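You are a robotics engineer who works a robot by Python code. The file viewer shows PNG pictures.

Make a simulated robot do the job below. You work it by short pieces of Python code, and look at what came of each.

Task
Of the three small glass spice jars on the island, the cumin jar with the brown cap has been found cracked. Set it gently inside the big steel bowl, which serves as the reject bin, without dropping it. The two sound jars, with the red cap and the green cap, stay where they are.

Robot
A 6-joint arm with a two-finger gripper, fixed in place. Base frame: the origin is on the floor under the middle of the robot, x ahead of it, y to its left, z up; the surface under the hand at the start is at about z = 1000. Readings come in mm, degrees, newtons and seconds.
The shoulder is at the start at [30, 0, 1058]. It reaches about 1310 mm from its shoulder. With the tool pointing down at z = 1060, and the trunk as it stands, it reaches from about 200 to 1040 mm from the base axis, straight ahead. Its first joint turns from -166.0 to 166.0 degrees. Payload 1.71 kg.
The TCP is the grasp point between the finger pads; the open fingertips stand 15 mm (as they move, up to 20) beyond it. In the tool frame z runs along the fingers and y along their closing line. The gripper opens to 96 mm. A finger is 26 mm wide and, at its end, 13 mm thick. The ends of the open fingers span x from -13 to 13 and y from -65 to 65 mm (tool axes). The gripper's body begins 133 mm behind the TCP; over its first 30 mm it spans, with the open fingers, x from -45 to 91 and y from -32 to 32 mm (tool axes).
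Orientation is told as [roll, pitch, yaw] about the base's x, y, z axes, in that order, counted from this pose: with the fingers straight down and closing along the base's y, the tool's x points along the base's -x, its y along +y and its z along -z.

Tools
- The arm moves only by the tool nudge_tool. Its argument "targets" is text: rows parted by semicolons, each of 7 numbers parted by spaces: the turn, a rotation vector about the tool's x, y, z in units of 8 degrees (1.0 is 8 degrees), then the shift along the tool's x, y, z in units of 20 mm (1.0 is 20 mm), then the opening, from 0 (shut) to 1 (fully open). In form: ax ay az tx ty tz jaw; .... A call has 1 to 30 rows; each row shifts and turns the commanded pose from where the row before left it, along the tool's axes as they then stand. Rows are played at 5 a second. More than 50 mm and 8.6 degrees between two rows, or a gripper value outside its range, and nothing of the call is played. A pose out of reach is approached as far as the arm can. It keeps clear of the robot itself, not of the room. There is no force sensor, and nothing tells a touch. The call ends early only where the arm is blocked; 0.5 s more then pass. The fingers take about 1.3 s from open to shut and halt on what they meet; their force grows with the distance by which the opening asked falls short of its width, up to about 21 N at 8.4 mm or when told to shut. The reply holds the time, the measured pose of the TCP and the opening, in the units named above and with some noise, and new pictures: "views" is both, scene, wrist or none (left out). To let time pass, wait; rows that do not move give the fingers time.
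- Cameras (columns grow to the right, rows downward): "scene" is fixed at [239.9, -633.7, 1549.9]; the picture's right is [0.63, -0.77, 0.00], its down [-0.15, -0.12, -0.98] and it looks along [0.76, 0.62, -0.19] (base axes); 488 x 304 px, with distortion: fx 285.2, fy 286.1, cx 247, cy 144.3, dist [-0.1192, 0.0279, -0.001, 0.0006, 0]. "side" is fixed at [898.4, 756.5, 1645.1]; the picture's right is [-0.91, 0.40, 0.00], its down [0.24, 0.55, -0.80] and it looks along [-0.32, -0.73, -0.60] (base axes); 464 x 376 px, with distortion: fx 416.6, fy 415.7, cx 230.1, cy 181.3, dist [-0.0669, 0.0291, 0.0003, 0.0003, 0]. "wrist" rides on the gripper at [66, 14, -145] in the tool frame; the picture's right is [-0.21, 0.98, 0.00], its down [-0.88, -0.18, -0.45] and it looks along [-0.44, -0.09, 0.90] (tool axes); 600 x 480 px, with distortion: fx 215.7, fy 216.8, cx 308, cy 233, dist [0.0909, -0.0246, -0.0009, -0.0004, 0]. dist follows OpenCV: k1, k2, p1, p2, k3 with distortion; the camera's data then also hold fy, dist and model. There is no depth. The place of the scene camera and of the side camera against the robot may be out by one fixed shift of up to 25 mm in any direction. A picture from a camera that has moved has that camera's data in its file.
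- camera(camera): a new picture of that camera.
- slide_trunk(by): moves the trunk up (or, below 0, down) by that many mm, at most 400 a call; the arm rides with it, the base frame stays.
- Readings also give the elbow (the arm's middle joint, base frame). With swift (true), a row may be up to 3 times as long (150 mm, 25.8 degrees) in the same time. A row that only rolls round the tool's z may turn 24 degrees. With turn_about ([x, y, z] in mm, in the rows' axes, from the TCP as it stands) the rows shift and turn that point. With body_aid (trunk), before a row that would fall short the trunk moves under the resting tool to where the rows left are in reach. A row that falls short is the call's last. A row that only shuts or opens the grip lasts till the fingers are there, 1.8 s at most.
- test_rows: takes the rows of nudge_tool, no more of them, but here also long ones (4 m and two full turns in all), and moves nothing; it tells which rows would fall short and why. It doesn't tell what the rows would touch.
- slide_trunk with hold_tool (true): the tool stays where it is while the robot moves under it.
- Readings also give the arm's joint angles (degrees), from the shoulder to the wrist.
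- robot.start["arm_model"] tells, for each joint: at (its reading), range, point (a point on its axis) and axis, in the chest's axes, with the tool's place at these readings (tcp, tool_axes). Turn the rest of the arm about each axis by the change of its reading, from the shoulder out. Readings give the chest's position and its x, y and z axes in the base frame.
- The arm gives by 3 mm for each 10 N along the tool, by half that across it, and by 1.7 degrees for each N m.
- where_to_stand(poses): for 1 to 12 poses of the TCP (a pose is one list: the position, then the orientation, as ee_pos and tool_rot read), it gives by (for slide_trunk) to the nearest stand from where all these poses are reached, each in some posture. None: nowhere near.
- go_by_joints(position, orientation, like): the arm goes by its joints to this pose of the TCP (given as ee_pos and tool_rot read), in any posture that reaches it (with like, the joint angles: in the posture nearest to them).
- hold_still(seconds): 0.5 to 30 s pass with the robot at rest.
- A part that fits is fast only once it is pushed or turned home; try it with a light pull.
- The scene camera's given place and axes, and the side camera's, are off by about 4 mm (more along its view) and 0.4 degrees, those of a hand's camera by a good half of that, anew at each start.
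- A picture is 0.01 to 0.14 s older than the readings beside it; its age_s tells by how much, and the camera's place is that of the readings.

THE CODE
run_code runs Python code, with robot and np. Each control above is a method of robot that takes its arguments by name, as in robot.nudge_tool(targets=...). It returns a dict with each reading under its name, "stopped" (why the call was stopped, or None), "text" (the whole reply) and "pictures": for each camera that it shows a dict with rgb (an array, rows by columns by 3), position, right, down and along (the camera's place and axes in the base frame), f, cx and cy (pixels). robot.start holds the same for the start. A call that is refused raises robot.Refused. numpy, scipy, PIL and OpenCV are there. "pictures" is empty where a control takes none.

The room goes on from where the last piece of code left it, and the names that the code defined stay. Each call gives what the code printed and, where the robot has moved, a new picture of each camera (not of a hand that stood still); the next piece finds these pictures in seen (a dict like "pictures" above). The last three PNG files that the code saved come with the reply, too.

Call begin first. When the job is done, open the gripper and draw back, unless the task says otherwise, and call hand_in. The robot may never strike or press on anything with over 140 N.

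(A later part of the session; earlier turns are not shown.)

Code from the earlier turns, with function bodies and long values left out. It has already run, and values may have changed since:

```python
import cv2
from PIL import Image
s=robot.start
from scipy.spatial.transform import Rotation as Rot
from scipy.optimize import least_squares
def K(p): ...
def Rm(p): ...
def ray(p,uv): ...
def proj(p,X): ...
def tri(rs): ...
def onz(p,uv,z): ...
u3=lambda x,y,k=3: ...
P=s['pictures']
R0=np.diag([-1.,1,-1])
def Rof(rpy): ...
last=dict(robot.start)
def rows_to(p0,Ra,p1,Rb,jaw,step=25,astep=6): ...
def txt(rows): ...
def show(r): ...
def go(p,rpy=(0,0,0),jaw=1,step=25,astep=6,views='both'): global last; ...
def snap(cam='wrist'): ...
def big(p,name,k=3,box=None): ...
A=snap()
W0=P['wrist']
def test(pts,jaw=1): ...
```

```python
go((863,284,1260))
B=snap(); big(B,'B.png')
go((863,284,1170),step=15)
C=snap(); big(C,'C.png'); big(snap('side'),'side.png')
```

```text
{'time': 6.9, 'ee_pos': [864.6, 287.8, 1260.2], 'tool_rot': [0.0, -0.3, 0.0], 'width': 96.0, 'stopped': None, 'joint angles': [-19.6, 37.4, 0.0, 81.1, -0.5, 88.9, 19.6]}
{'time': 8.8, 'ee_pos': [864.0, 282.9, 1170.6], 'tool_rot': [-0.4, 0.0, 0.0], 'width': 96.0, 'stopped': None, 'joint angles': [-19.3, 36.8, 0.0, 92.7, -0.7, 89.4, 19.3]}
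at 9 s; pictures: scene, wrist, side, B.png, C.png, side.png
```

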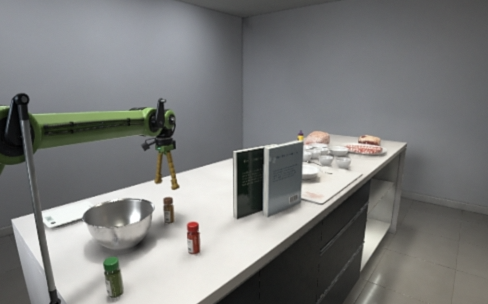

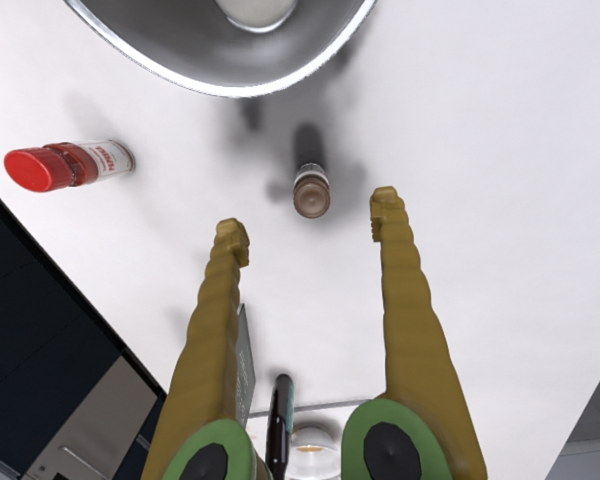

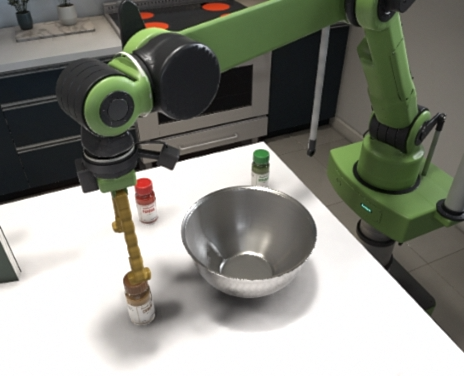

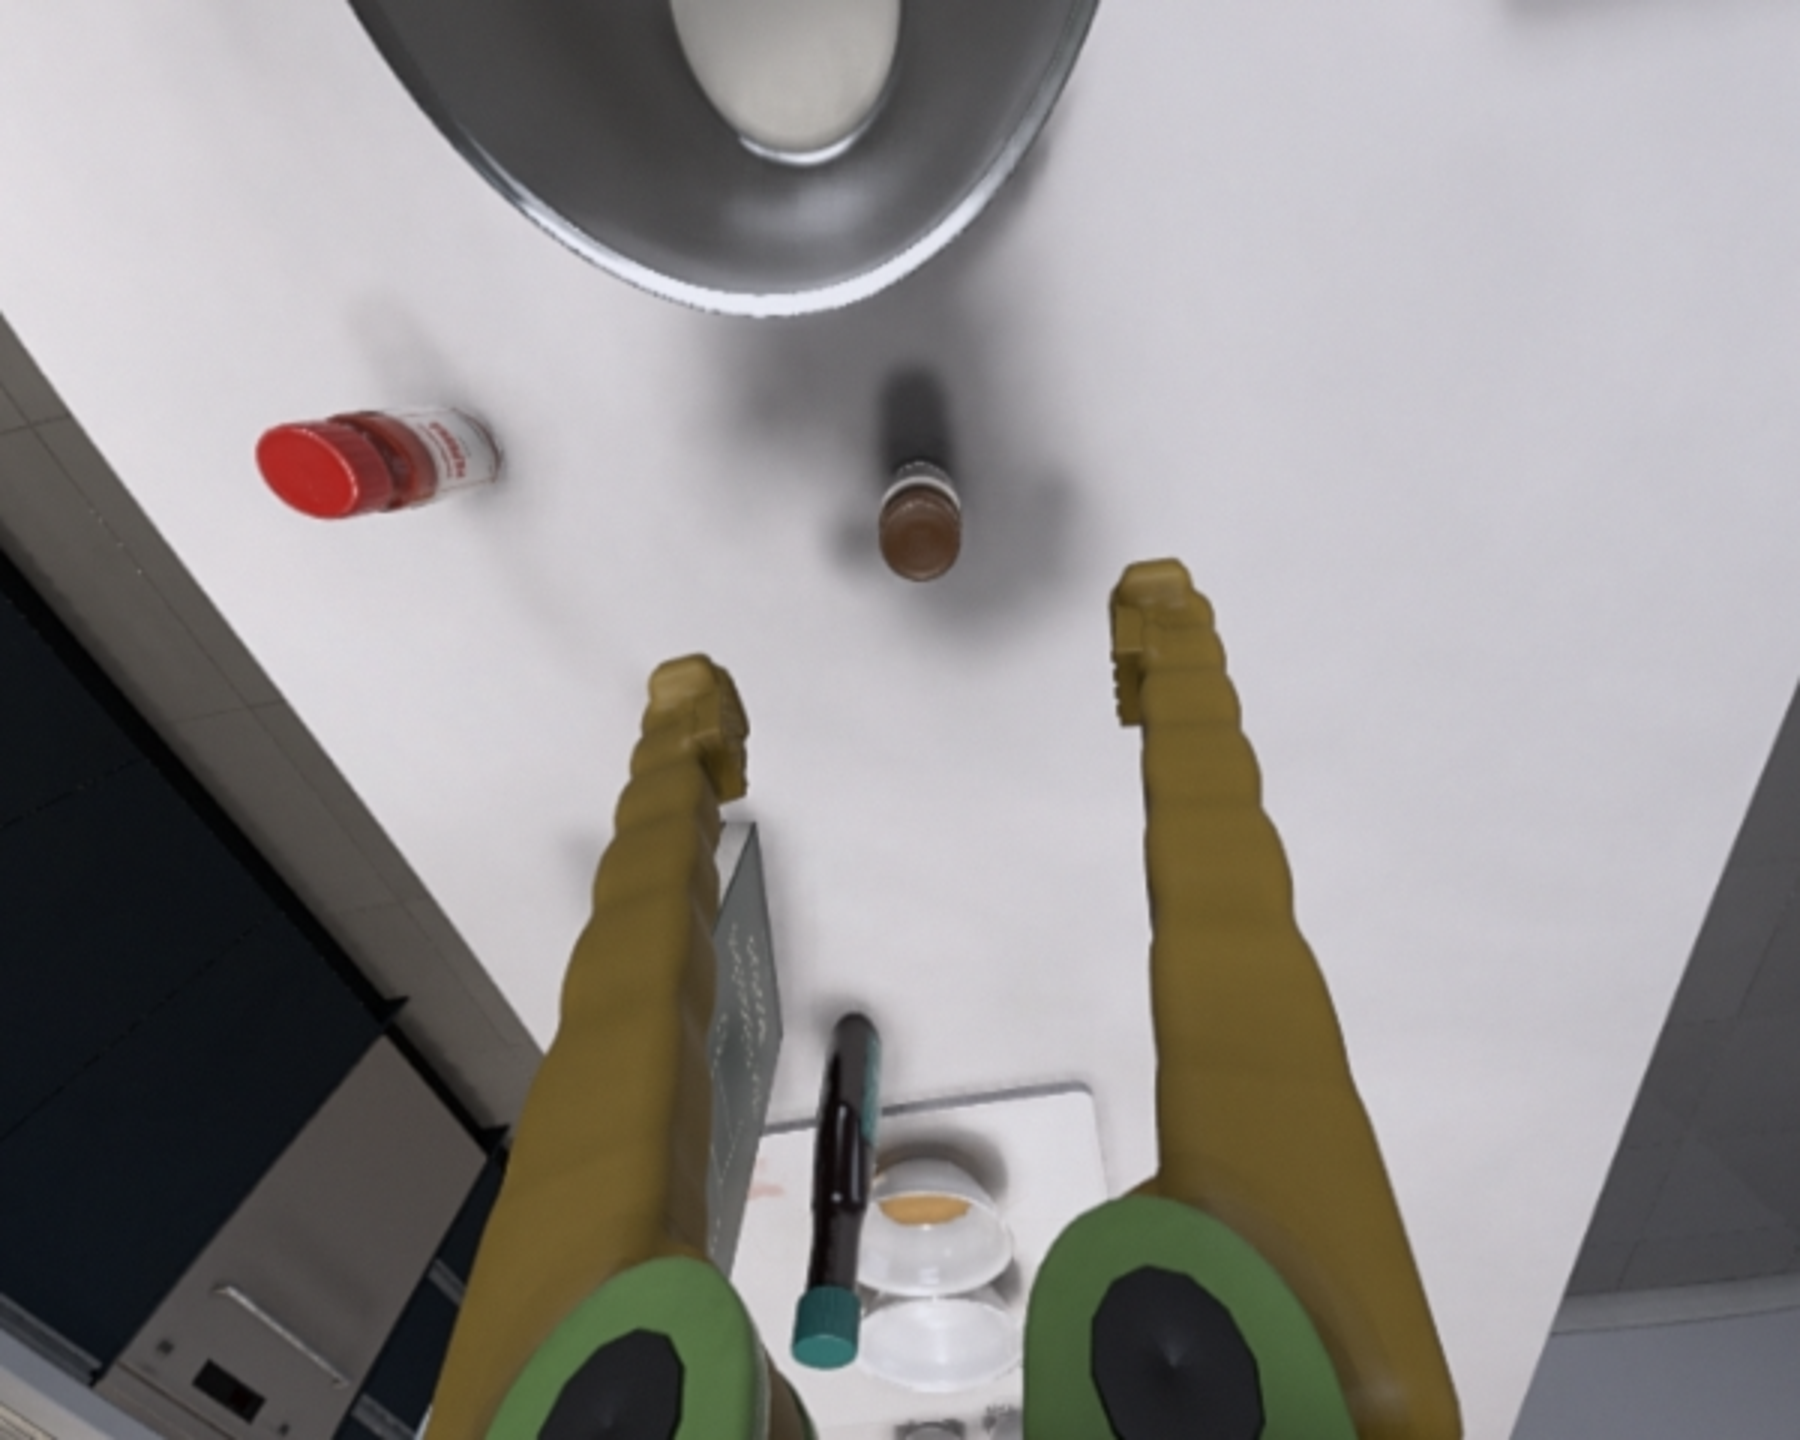

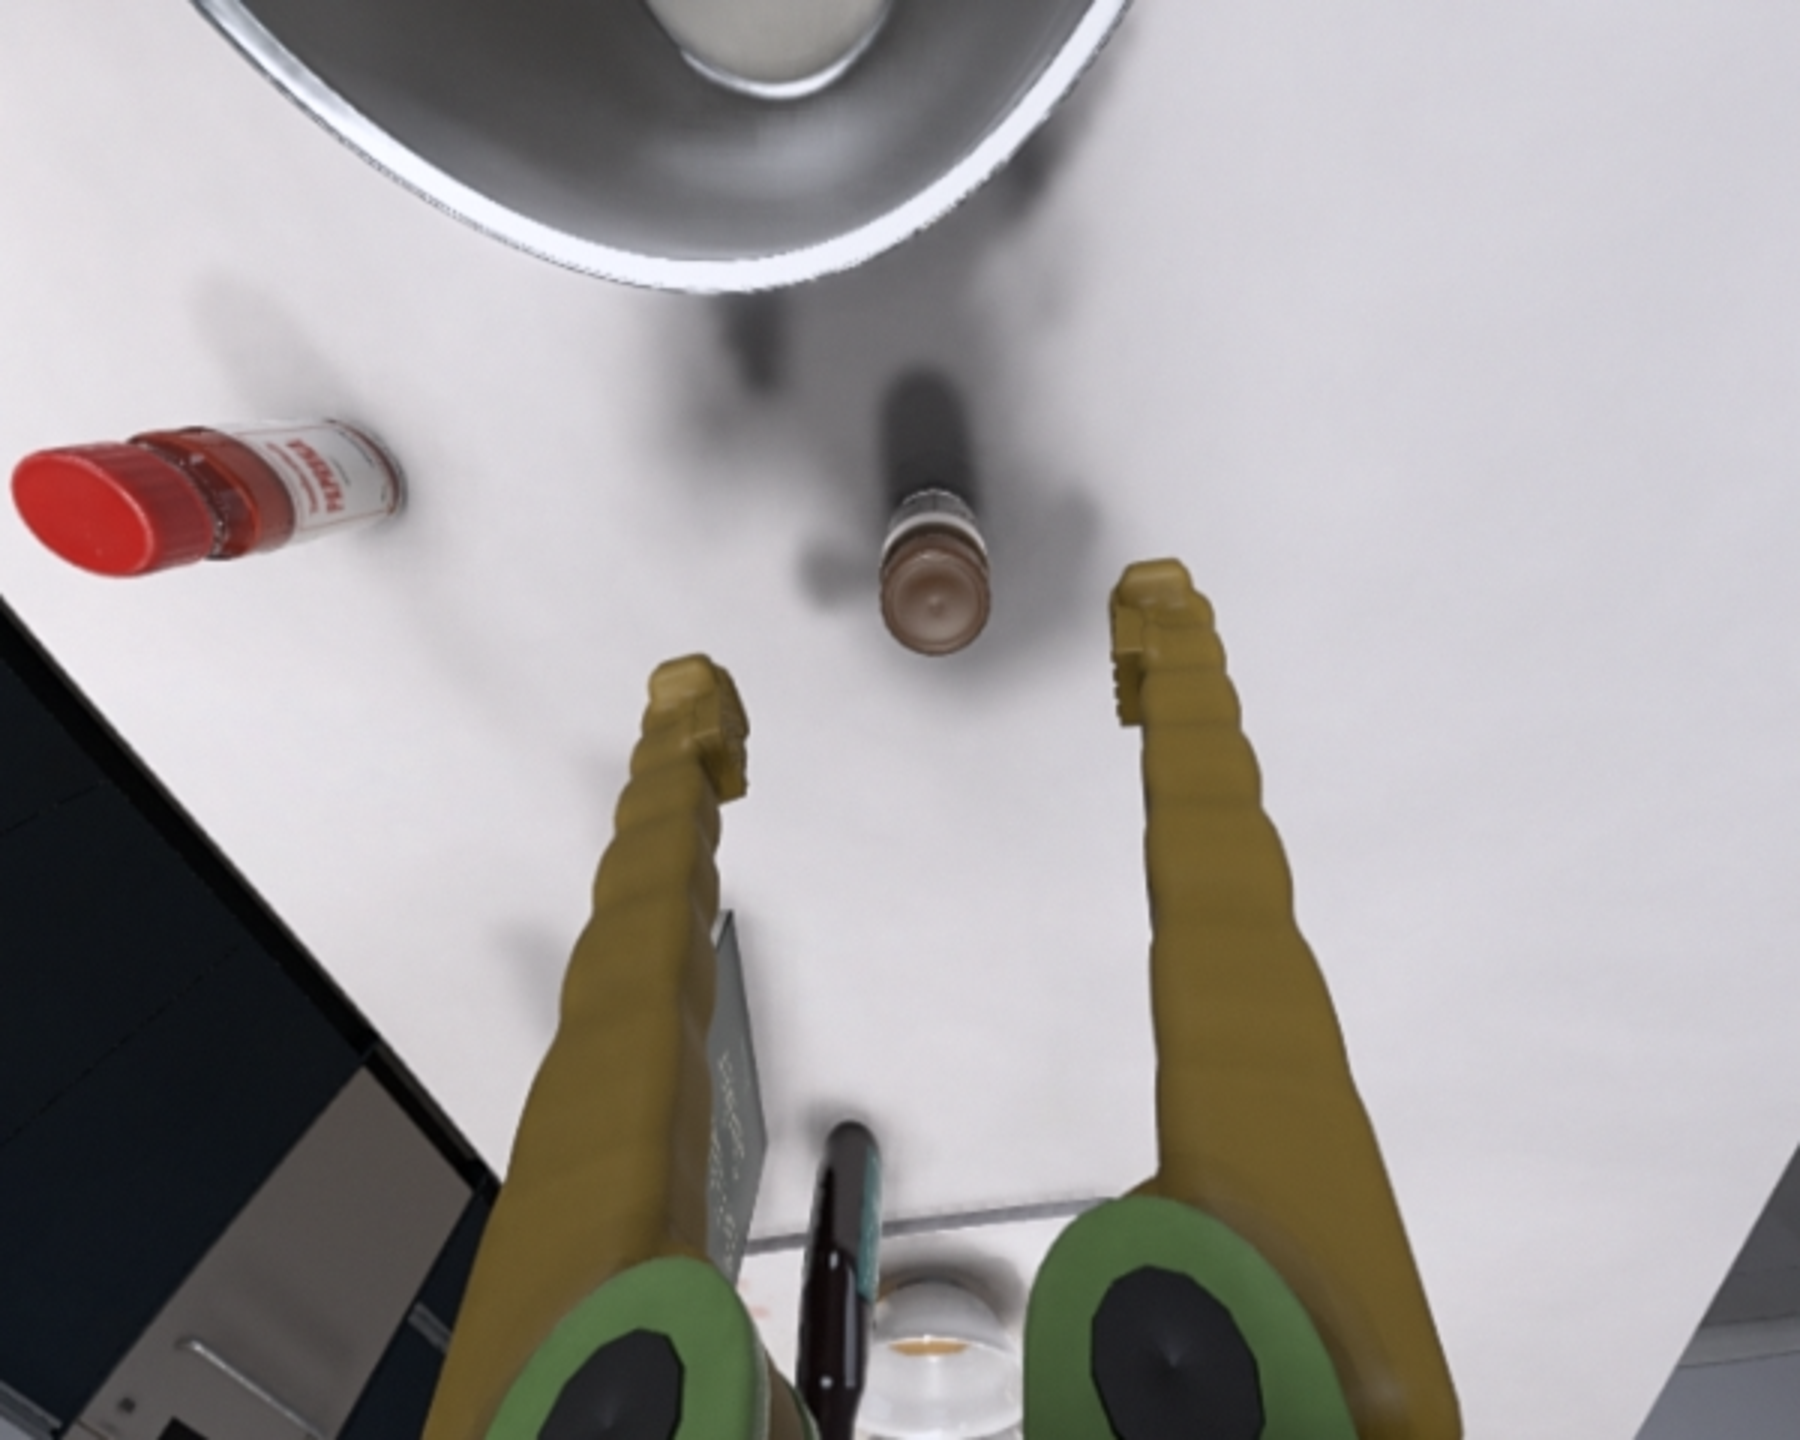

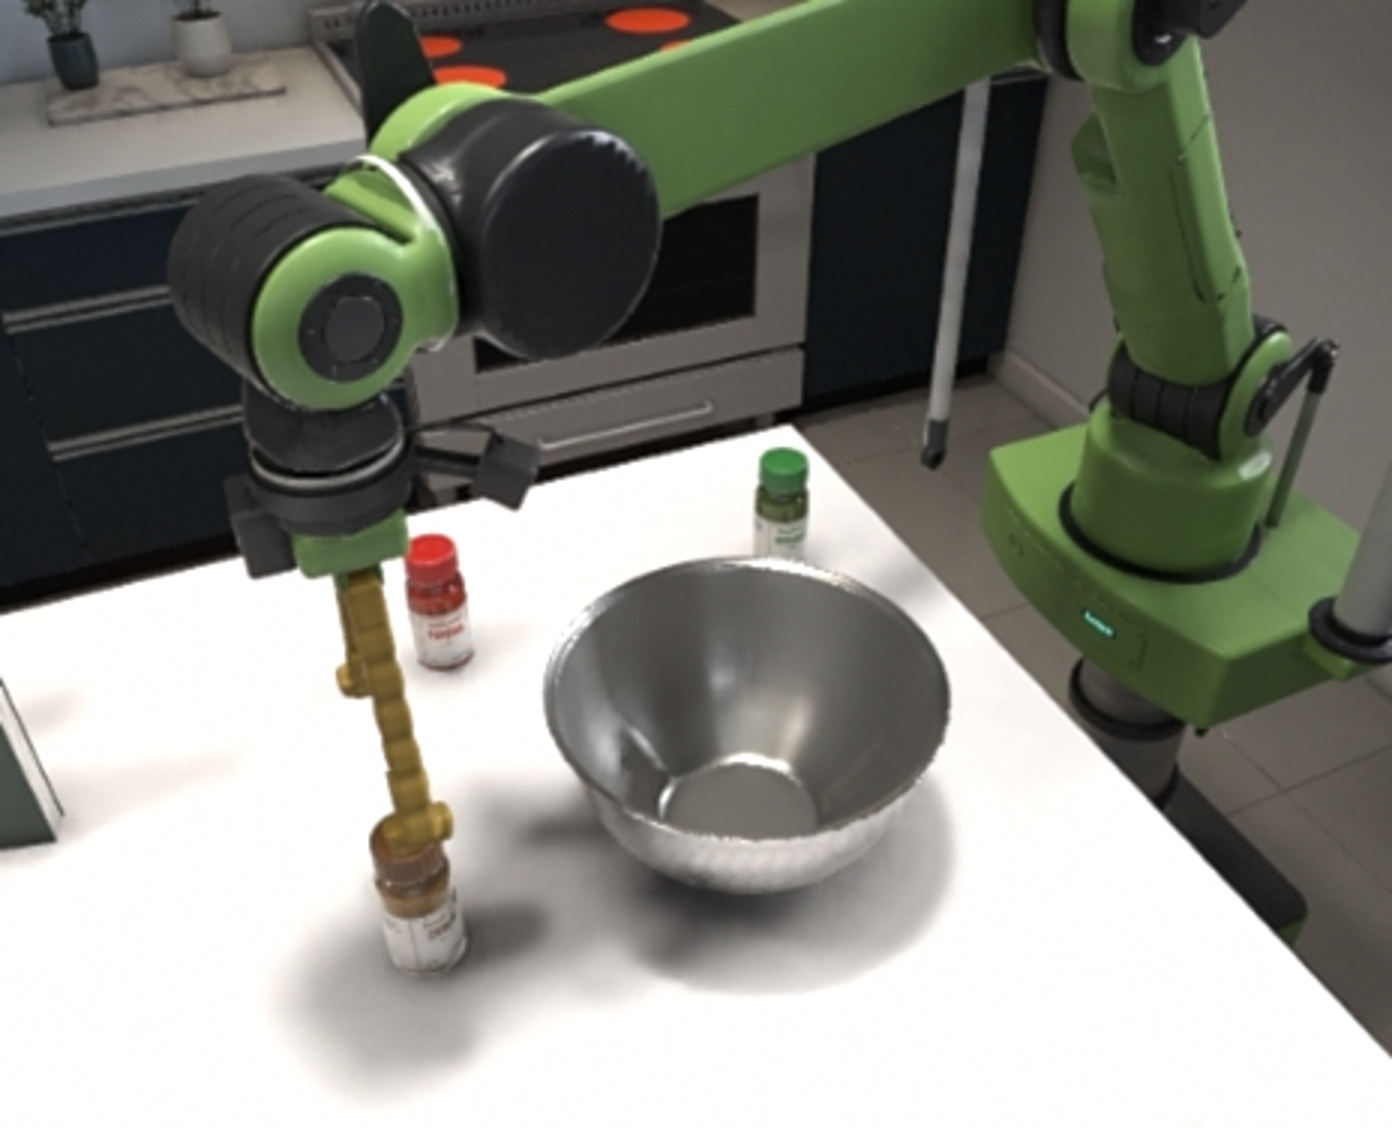

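```python
print(last['elbow'])
rs=[ray(W0,u3(1469,803)),ray(A,u3(1035,771)),ray(B,u3(921,541)),ray(C,u3(936,604))]
print(tri(rs),tri(rs[1:]))
cap=tri(rs)[0]
for u in [(881,604),(991,604),(936,655)]: print(onz(C,u3(*u),cap[2]))
# rim fit
def fitcirc(obs,x0):
    def f(x):
        return [np.linalg.norm((lambda o,d:o+d*(x[2]-o[2])/d[2])(*ray(p,u3(*u)))[:2]-x[:2])-x[3] for p,u in obs]
    r=least_squares(f,x0); return r.x.round(1),np.round(r.fun,1)
obs=[(A,u) for u in [(727,420),(965,146),(1197,400),(960,671),(800,215),(1130,215),(800,615)]]+[(W0,u) for u in [(1640,265),(1791,410),(1450,716),(1680,625)]]+[(B,u) for u in [(770,318),(349,0),(1099,0)]]+[(C,u) for u in [(720,294),(190,0),(1132,0)]]
print(fitcirc(obs,[650,270,1120,130]))
obs=[(A,u) for u in [(879,433),(1026,430),(950,346),(955,520)]]+[(W0,u) for u in [(1472,465),(1420,418),(1360,561)]]+[(B,u) for u in [(805,165),(670,0),(901,0)]]+[(C,u) for u in [(780,99)]]
print(fitcirc(obs,[650,270,1005,45]))
sd=seen['side'];sc=seen['scene']
o,d=ray(sd,u3(933,462))
for z in (950,1000,1050,1100,1150): 
    X=onz(sd,u3(933,462),z);print(X,proj(sc,X))
big(sc,'scene.png')
```

```text
[312.6, 99.5, 1456.5]
(array([ 864.9,  285. , 1101.1]), [1.8, 1.1, 0.4, 1.4]) (array([ 865.4,  284.7, 1101.3]), [0.6, 1.0, 0.9])
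[ 862.6  266.3 1101.1]
[ 870.2  303.2 1101.1]
[ 884.7  281.1 1101.1]
(array([ 653.2,  269.4, 1124.6,  120.1]), array([-1.2,  0.1, -1.8, -1. ,  1.8,  0.4,  3.6, -0. , -1. , -1.5,  2.2,
       -0.4, -1.9, -0.1,  0.7, -0.8,  1. ]))
(array([ 654.4,  270.2, 1002.6,   51.3]), array([-0.3, -1.9,  3. ,  1.6,  2.1, -1.5, -2.6,  1.1, -1.4, -2. ,  1.8]))
[ 239.4 -122.1  950. ] [[ 21.36145658 444.58841142]]
[ 286.8  -58.9 1000. ] [[ 39.18238699 376.1460983 ]]
[ 334.2    4.3 1050. ] [[ 50.14929933 325.24115301]]
[ 381.6   67.5 1100. ] [[ 58.87361804 283.34577706]]
[ 429.   130.7 1150. ] [[ 66.52590674 247.78769466]]
at 9 s; pictures: scene.png
```

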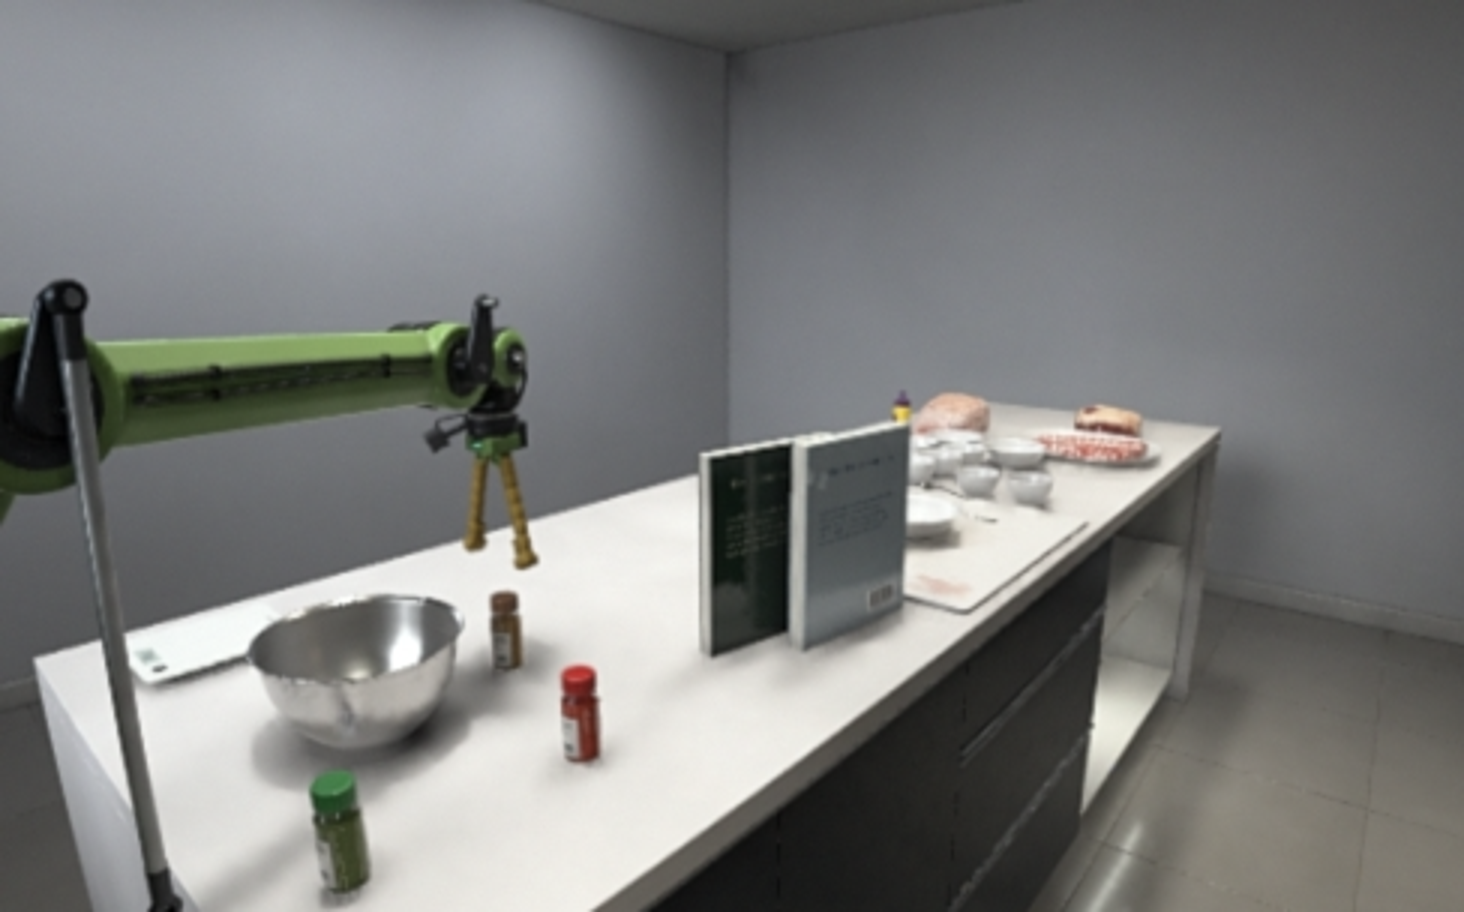

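```python
last=robot.slide_trunk(by=100,hold_tool=True); show(last); print(last['elbow'])
go((865,285,1125),step=10)
D=snap(); big(D,'D.png',6,(200,130,420,320)); big(snap('side'),'side.png',6,(70,200,220,350))
print(proj(D,[865,285,1101.5]))
```

```text
{'time': 10.9, 'ee_pos': [863.7, 282.8, 1168.8], 'tool_rot': [-0.4, 0.0, 0.0], 'width': 96.0, 'stopped': None, 'joint angles': [-19.3, 38.8, 0.0, 104.2, -0.6, 89.4, 19.3]}
[324.8, 102.1, 1548.0]
{'time': 12.5, 'ee_pos': [866.0, 285.0, 1127.3], 'tool_rot': [0.3, 0.1, 0.1], 'width': 96.0, 'stopped': None, 'joint angles': [-19.2, 40.6, 0.0, 108.3, 0.0, 89.1, 19.1]}
[[309.06884769 214.67450705]]
at 13 s; pictures: scene, wrist, side, D.png, side.png
```

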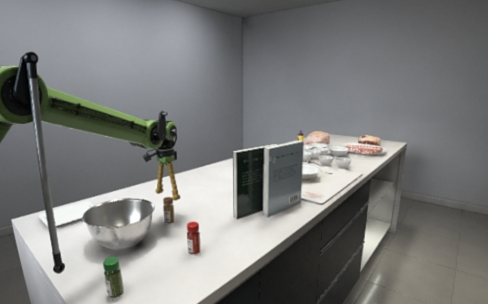

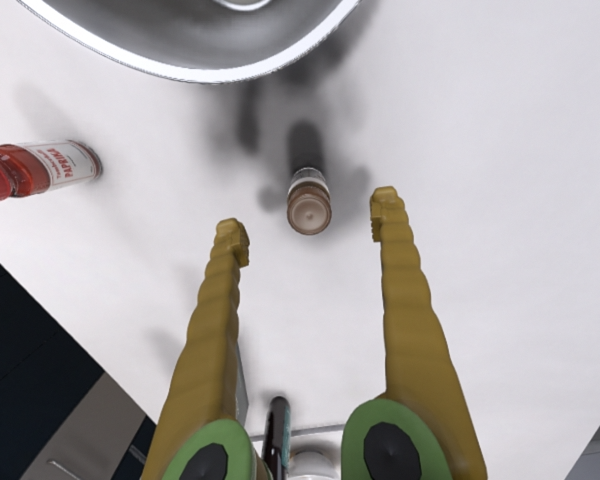

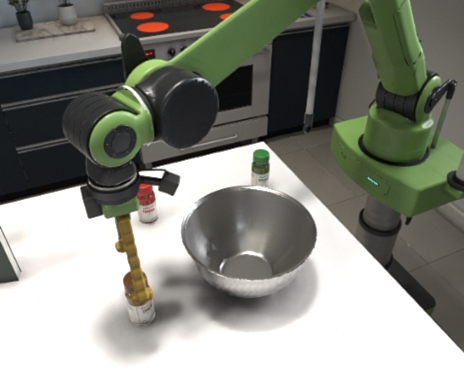

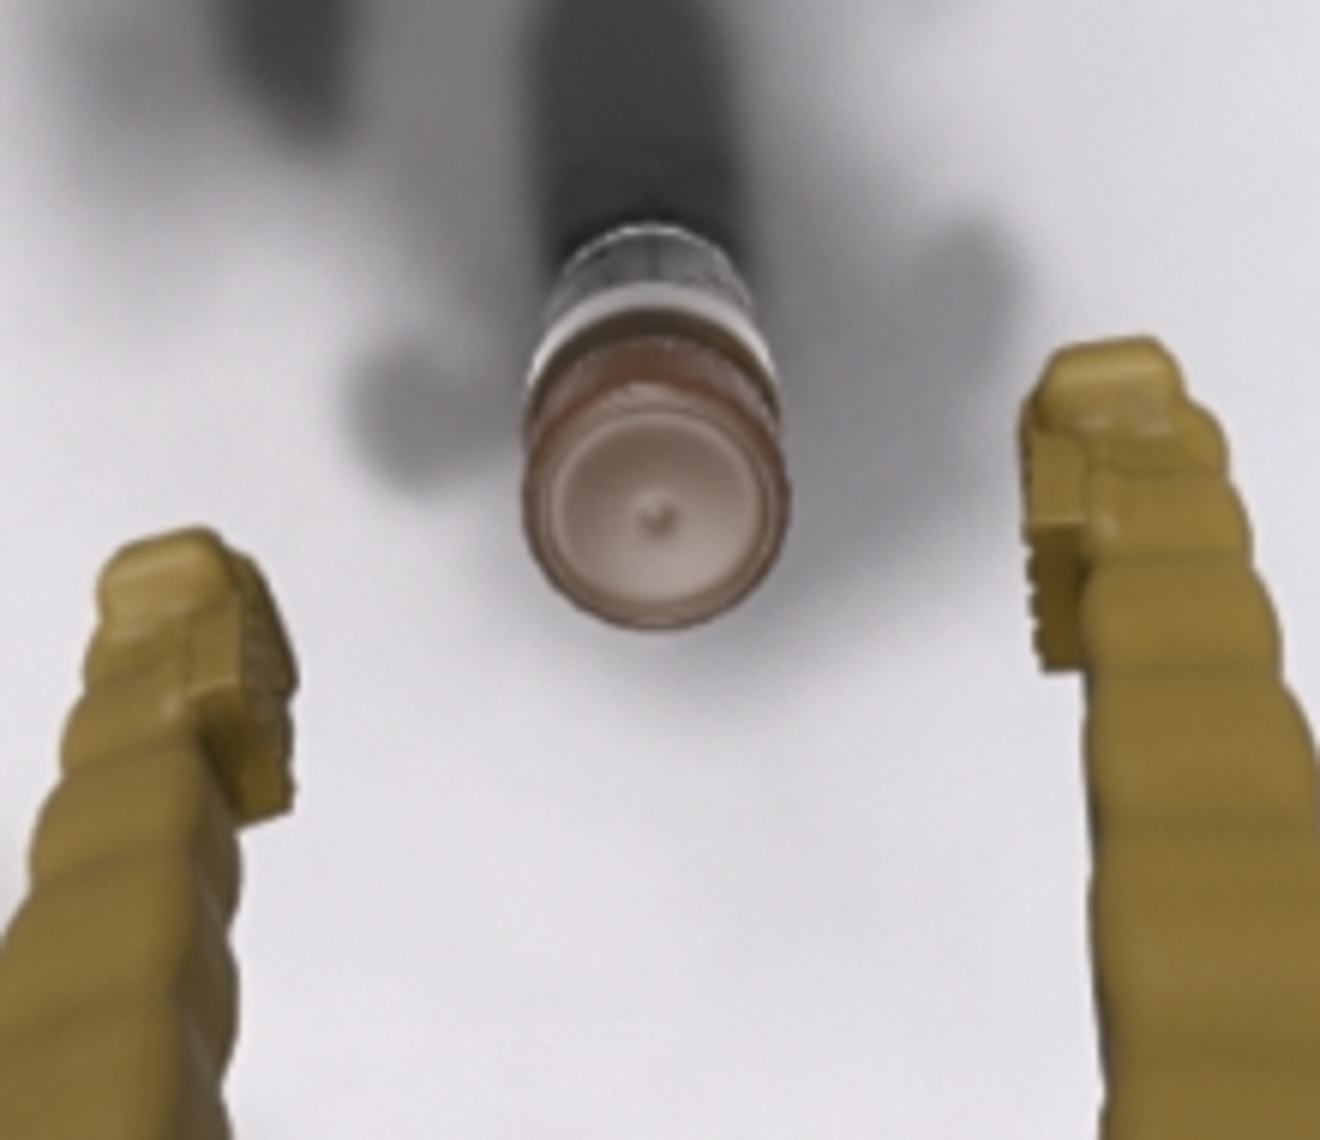

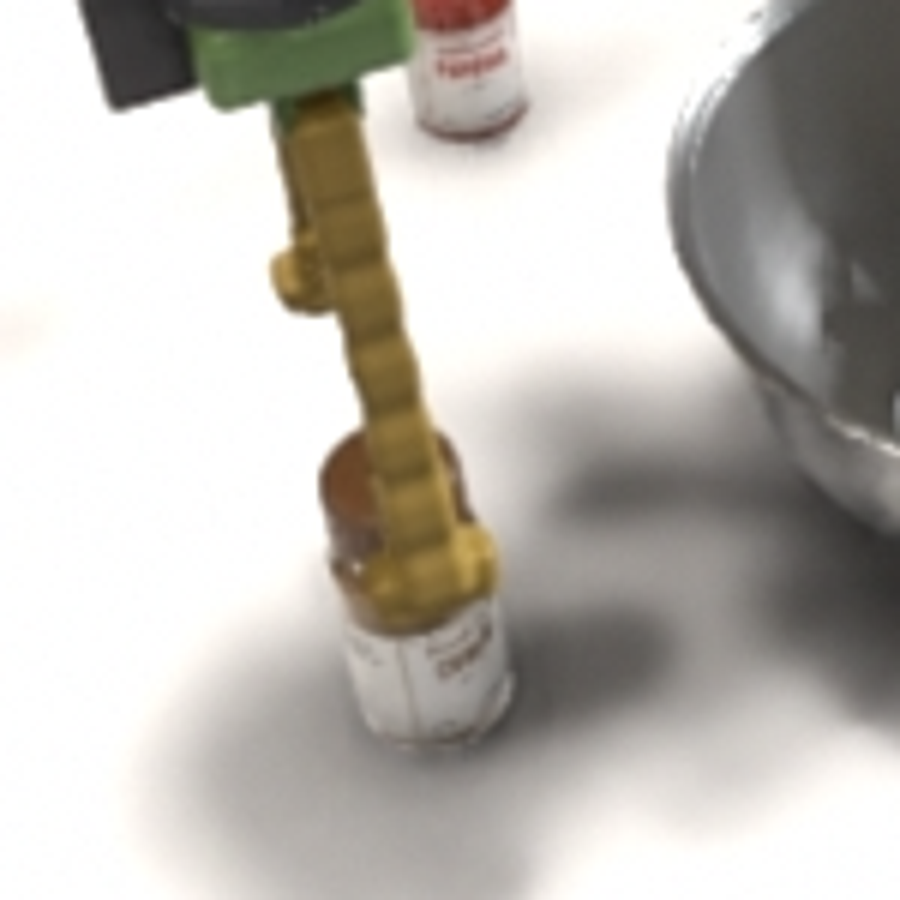

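```python
go((865,285,1085),step=8)
go((865,285,1055),step=6)
E=snap(); big(E,'E.png',6,(200,130,420,320)); big(snap('side'),'side.png',6,(70,200,220,350)); big(snap('scene'),'scene.png',8,(120,150,220,250))
print(proj(E,[865,285,1101.5]))
```

```text
{'time': 14.1, 'ee_pos': [863.7, 285.9, 1085.3], 'tool_rot': [-0.1, -0.2, 0.0], 'width': 96.0, 'stopped': None, 'joint angles': [-19.4, 42.1, 0.0, 112.8, -0.4, 89.0, 19.3]}
{'time': 15.7, 'ee_pos': [864.4, 283.6, 1054.5], 'tool_rot': [-0.1, -0.2, 0.0], 'width': 96.0, 'stopped': None, 'joint angles': [-19.2, 43.7, 0.0, 115.5, -0.4, 89.0, 19.2]}
[[311.86131347 262.72835406]]
at 16 s; pictures: scene, wrist, side, E.png, side.png, scene.png
```

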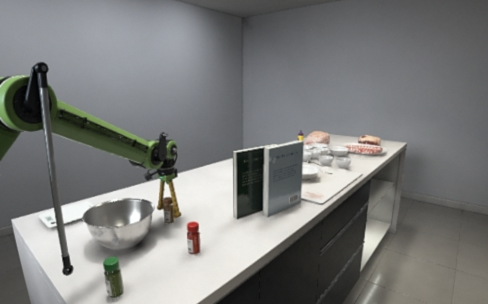

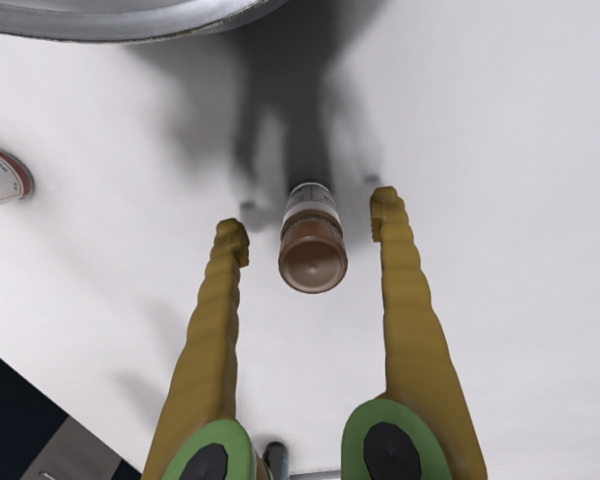

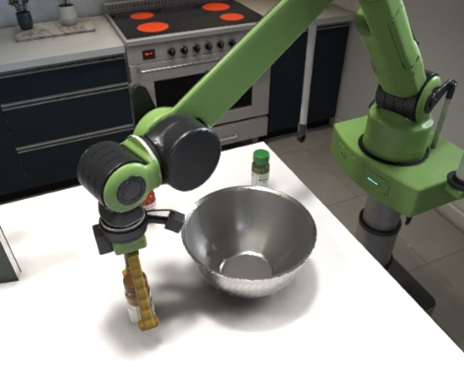

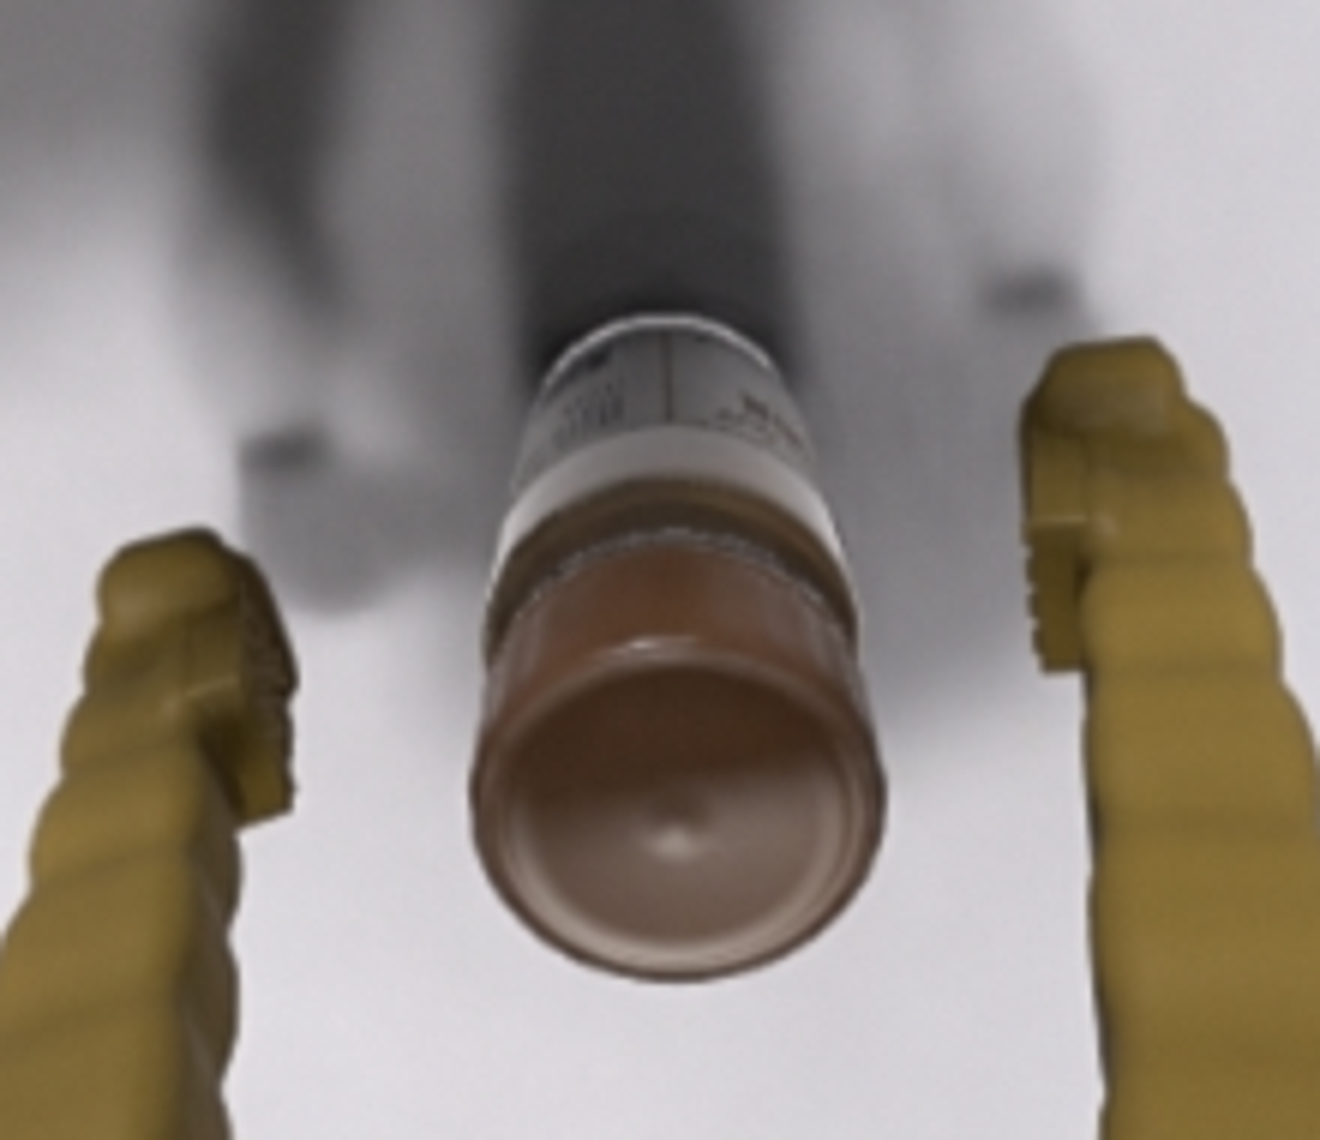

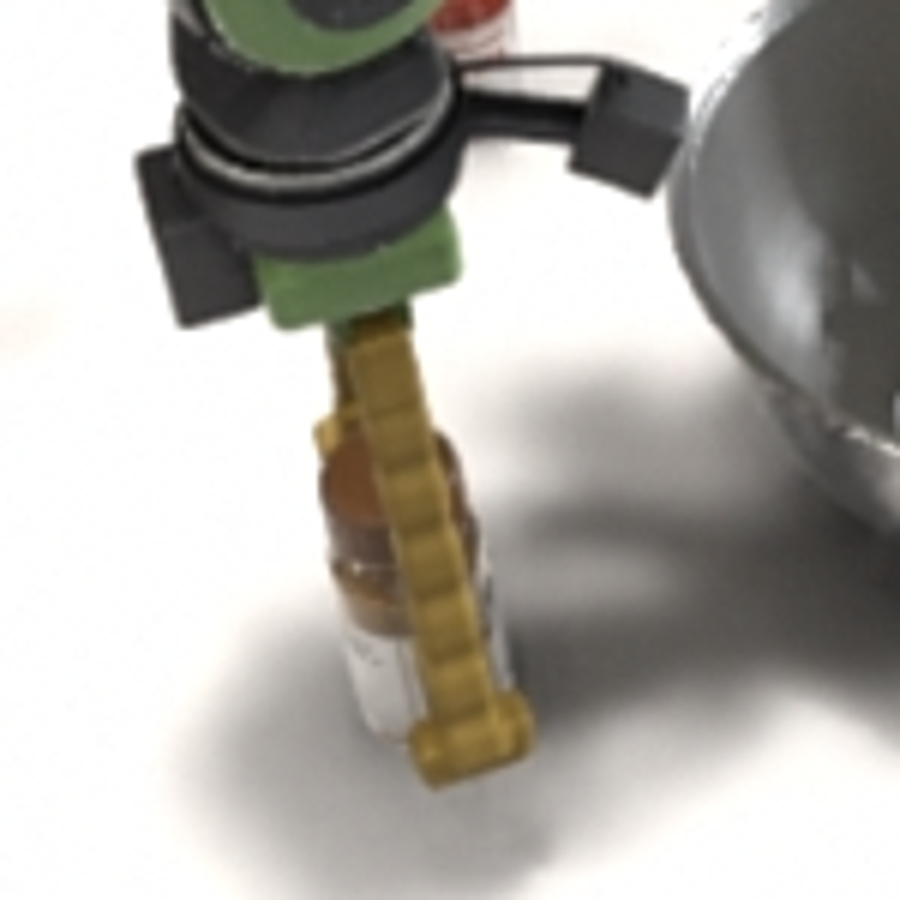

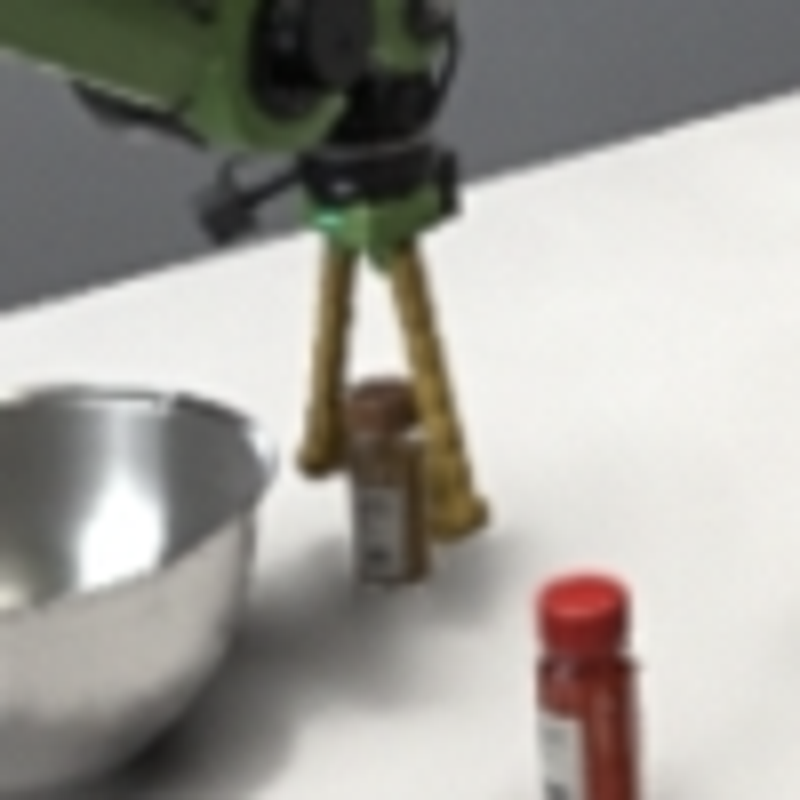

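```python
go((865,285.3,1062),step=4)
def jaw(vals,views='both'):
    global last
    last=robot.nudge_tool(targets=txt([[0]*6+[v] for v in vals]),views=views); show(last)
jaw([0.8,0.65,0.56])
E=snap(); big(E,'E.png',6,(200,150,420,340)); big(snap('side'),'side.png',6,(70,200,220,350)); big(snap('scene'),'scene.png',8,(120,150,220,250))
```

```text
{'time': 16.5, 'ee_pos': [864.5, 283.1, 1061.6], 'tool_rot': [0.3, 0.1, 0.0], 'width': 96.0, 'stopped': None, 'joint angles': [-19.2, 43.5, 0.0, 114.6, 0.0, 89.2, 19.1]}
{'time': 18.0, 'ee_pos': [864.6, 283.1, 1061.3], 'tool_rot': [0.3, 0.4, 0.0], 'width': 54.1, 'stopped': None, 'joint angles': [-19.1, 43.7, 0.0, 114.6, 0.1, 89.4, 19.1]}
at 18 s; pictures: scene, wrist, side, E.png, side.png, scene.png
```

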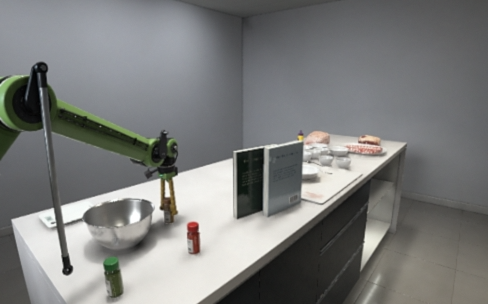

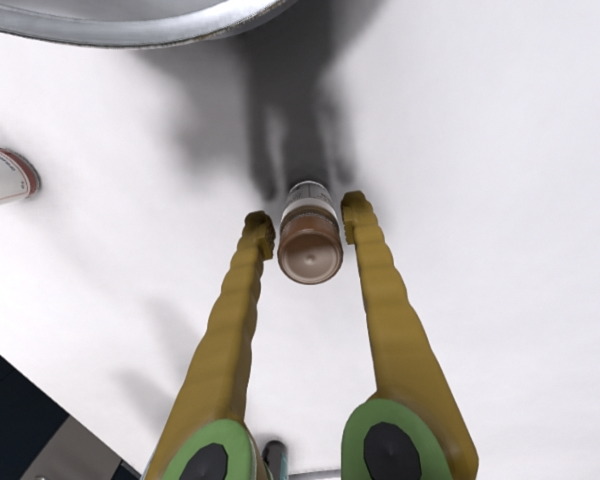

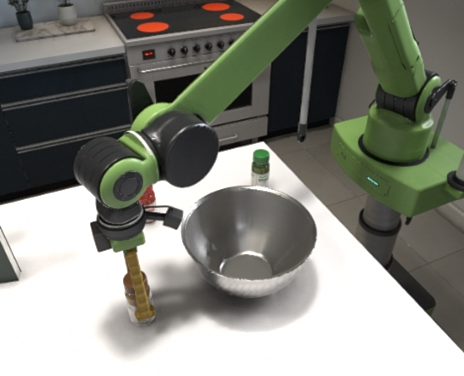

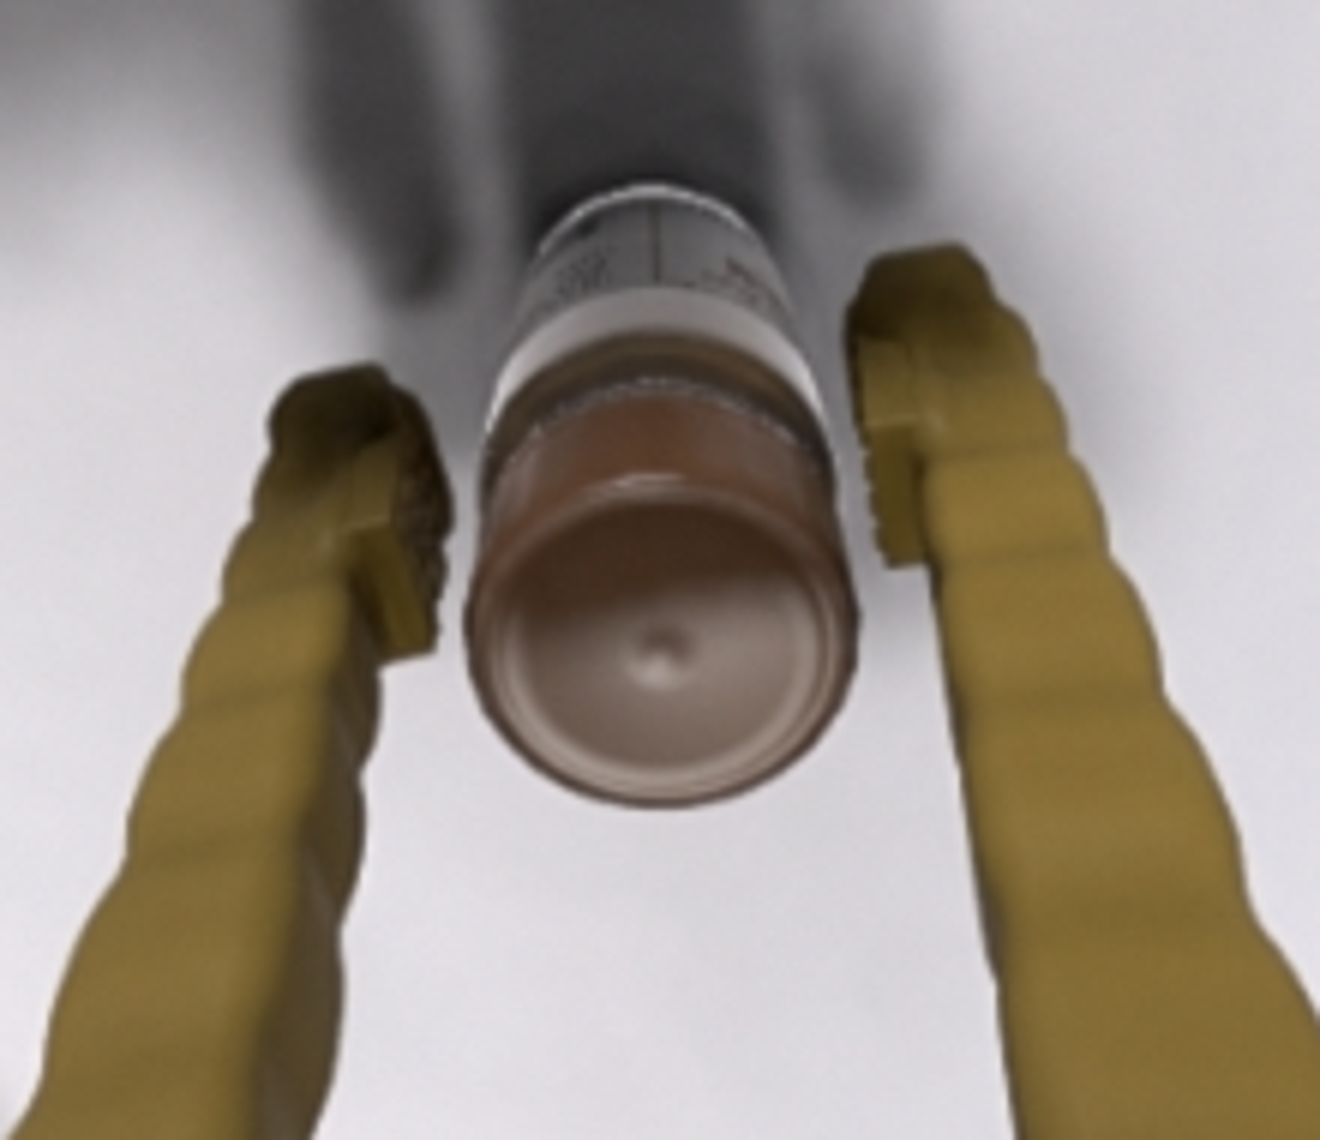

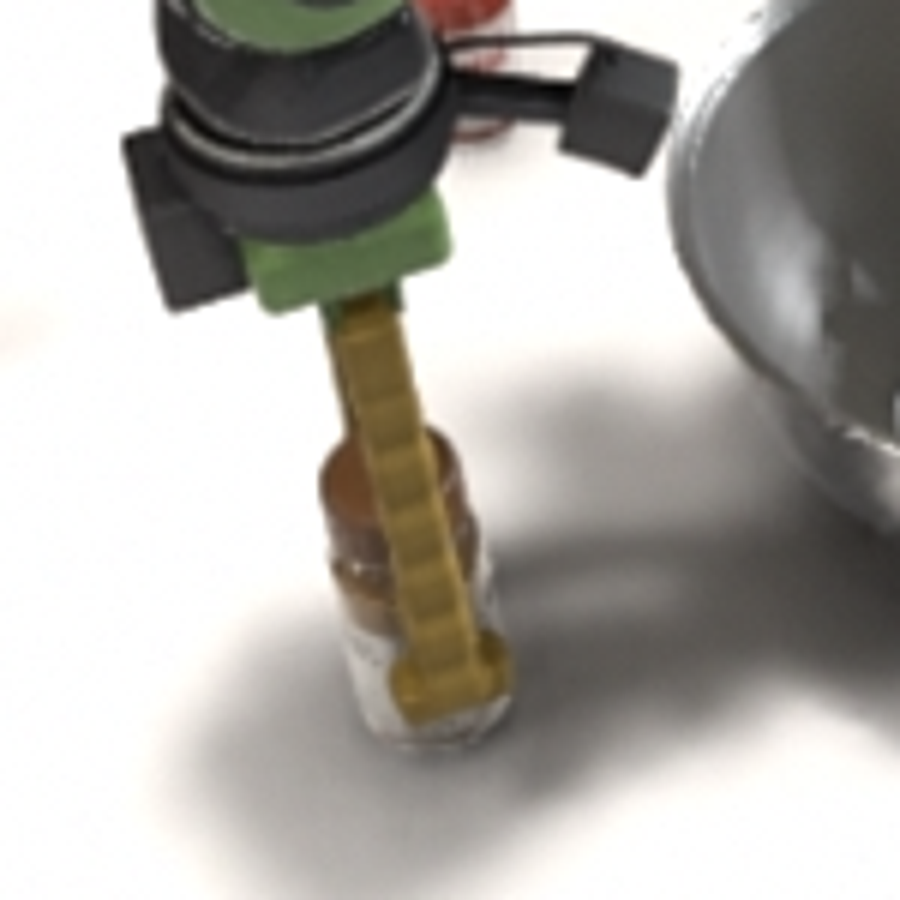

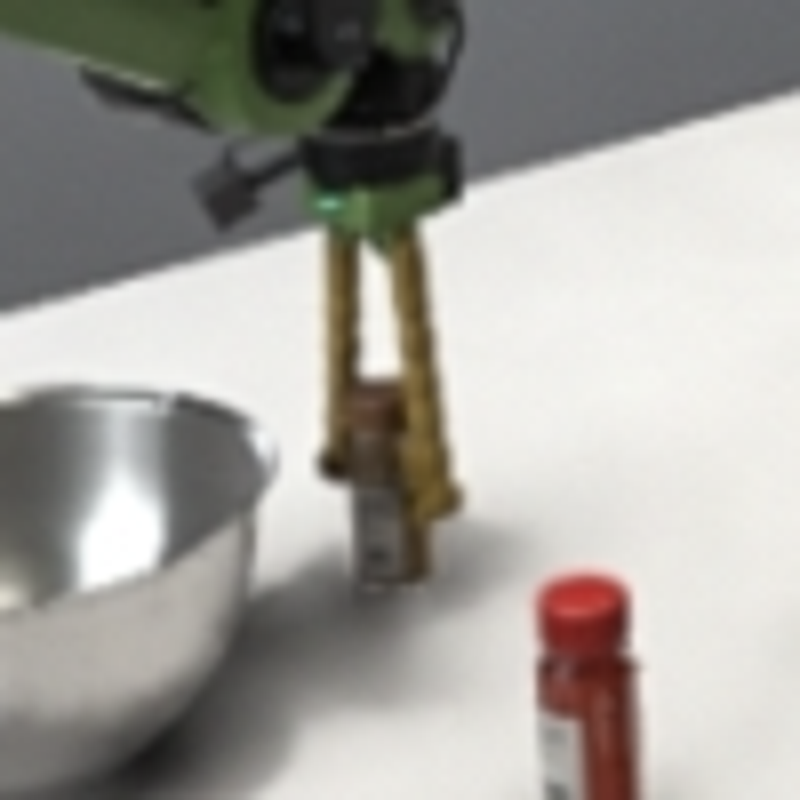

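```python
jaw([0.52,0.48,0.44,0.40,0.365,0.365])
F=snap(); big(F,'F.png',6,(200,150,420,340)); big(snap('side'),'side.png',6,(70,200,220,350))
```

```text
{'time': 20.0, 'ee_pos': [865.5, 286.2, 1063.0], 'tool_rot': [0.0, 0.3, 0.2], 'width': 43.2, 'stopped': None, 'joint angles': [-19.2, 43.7, 0.0, 114.4, -0.2, 89.5, 19.2]}
at 20 s; pictures: scene, wrist, side, F.png, side.png
```

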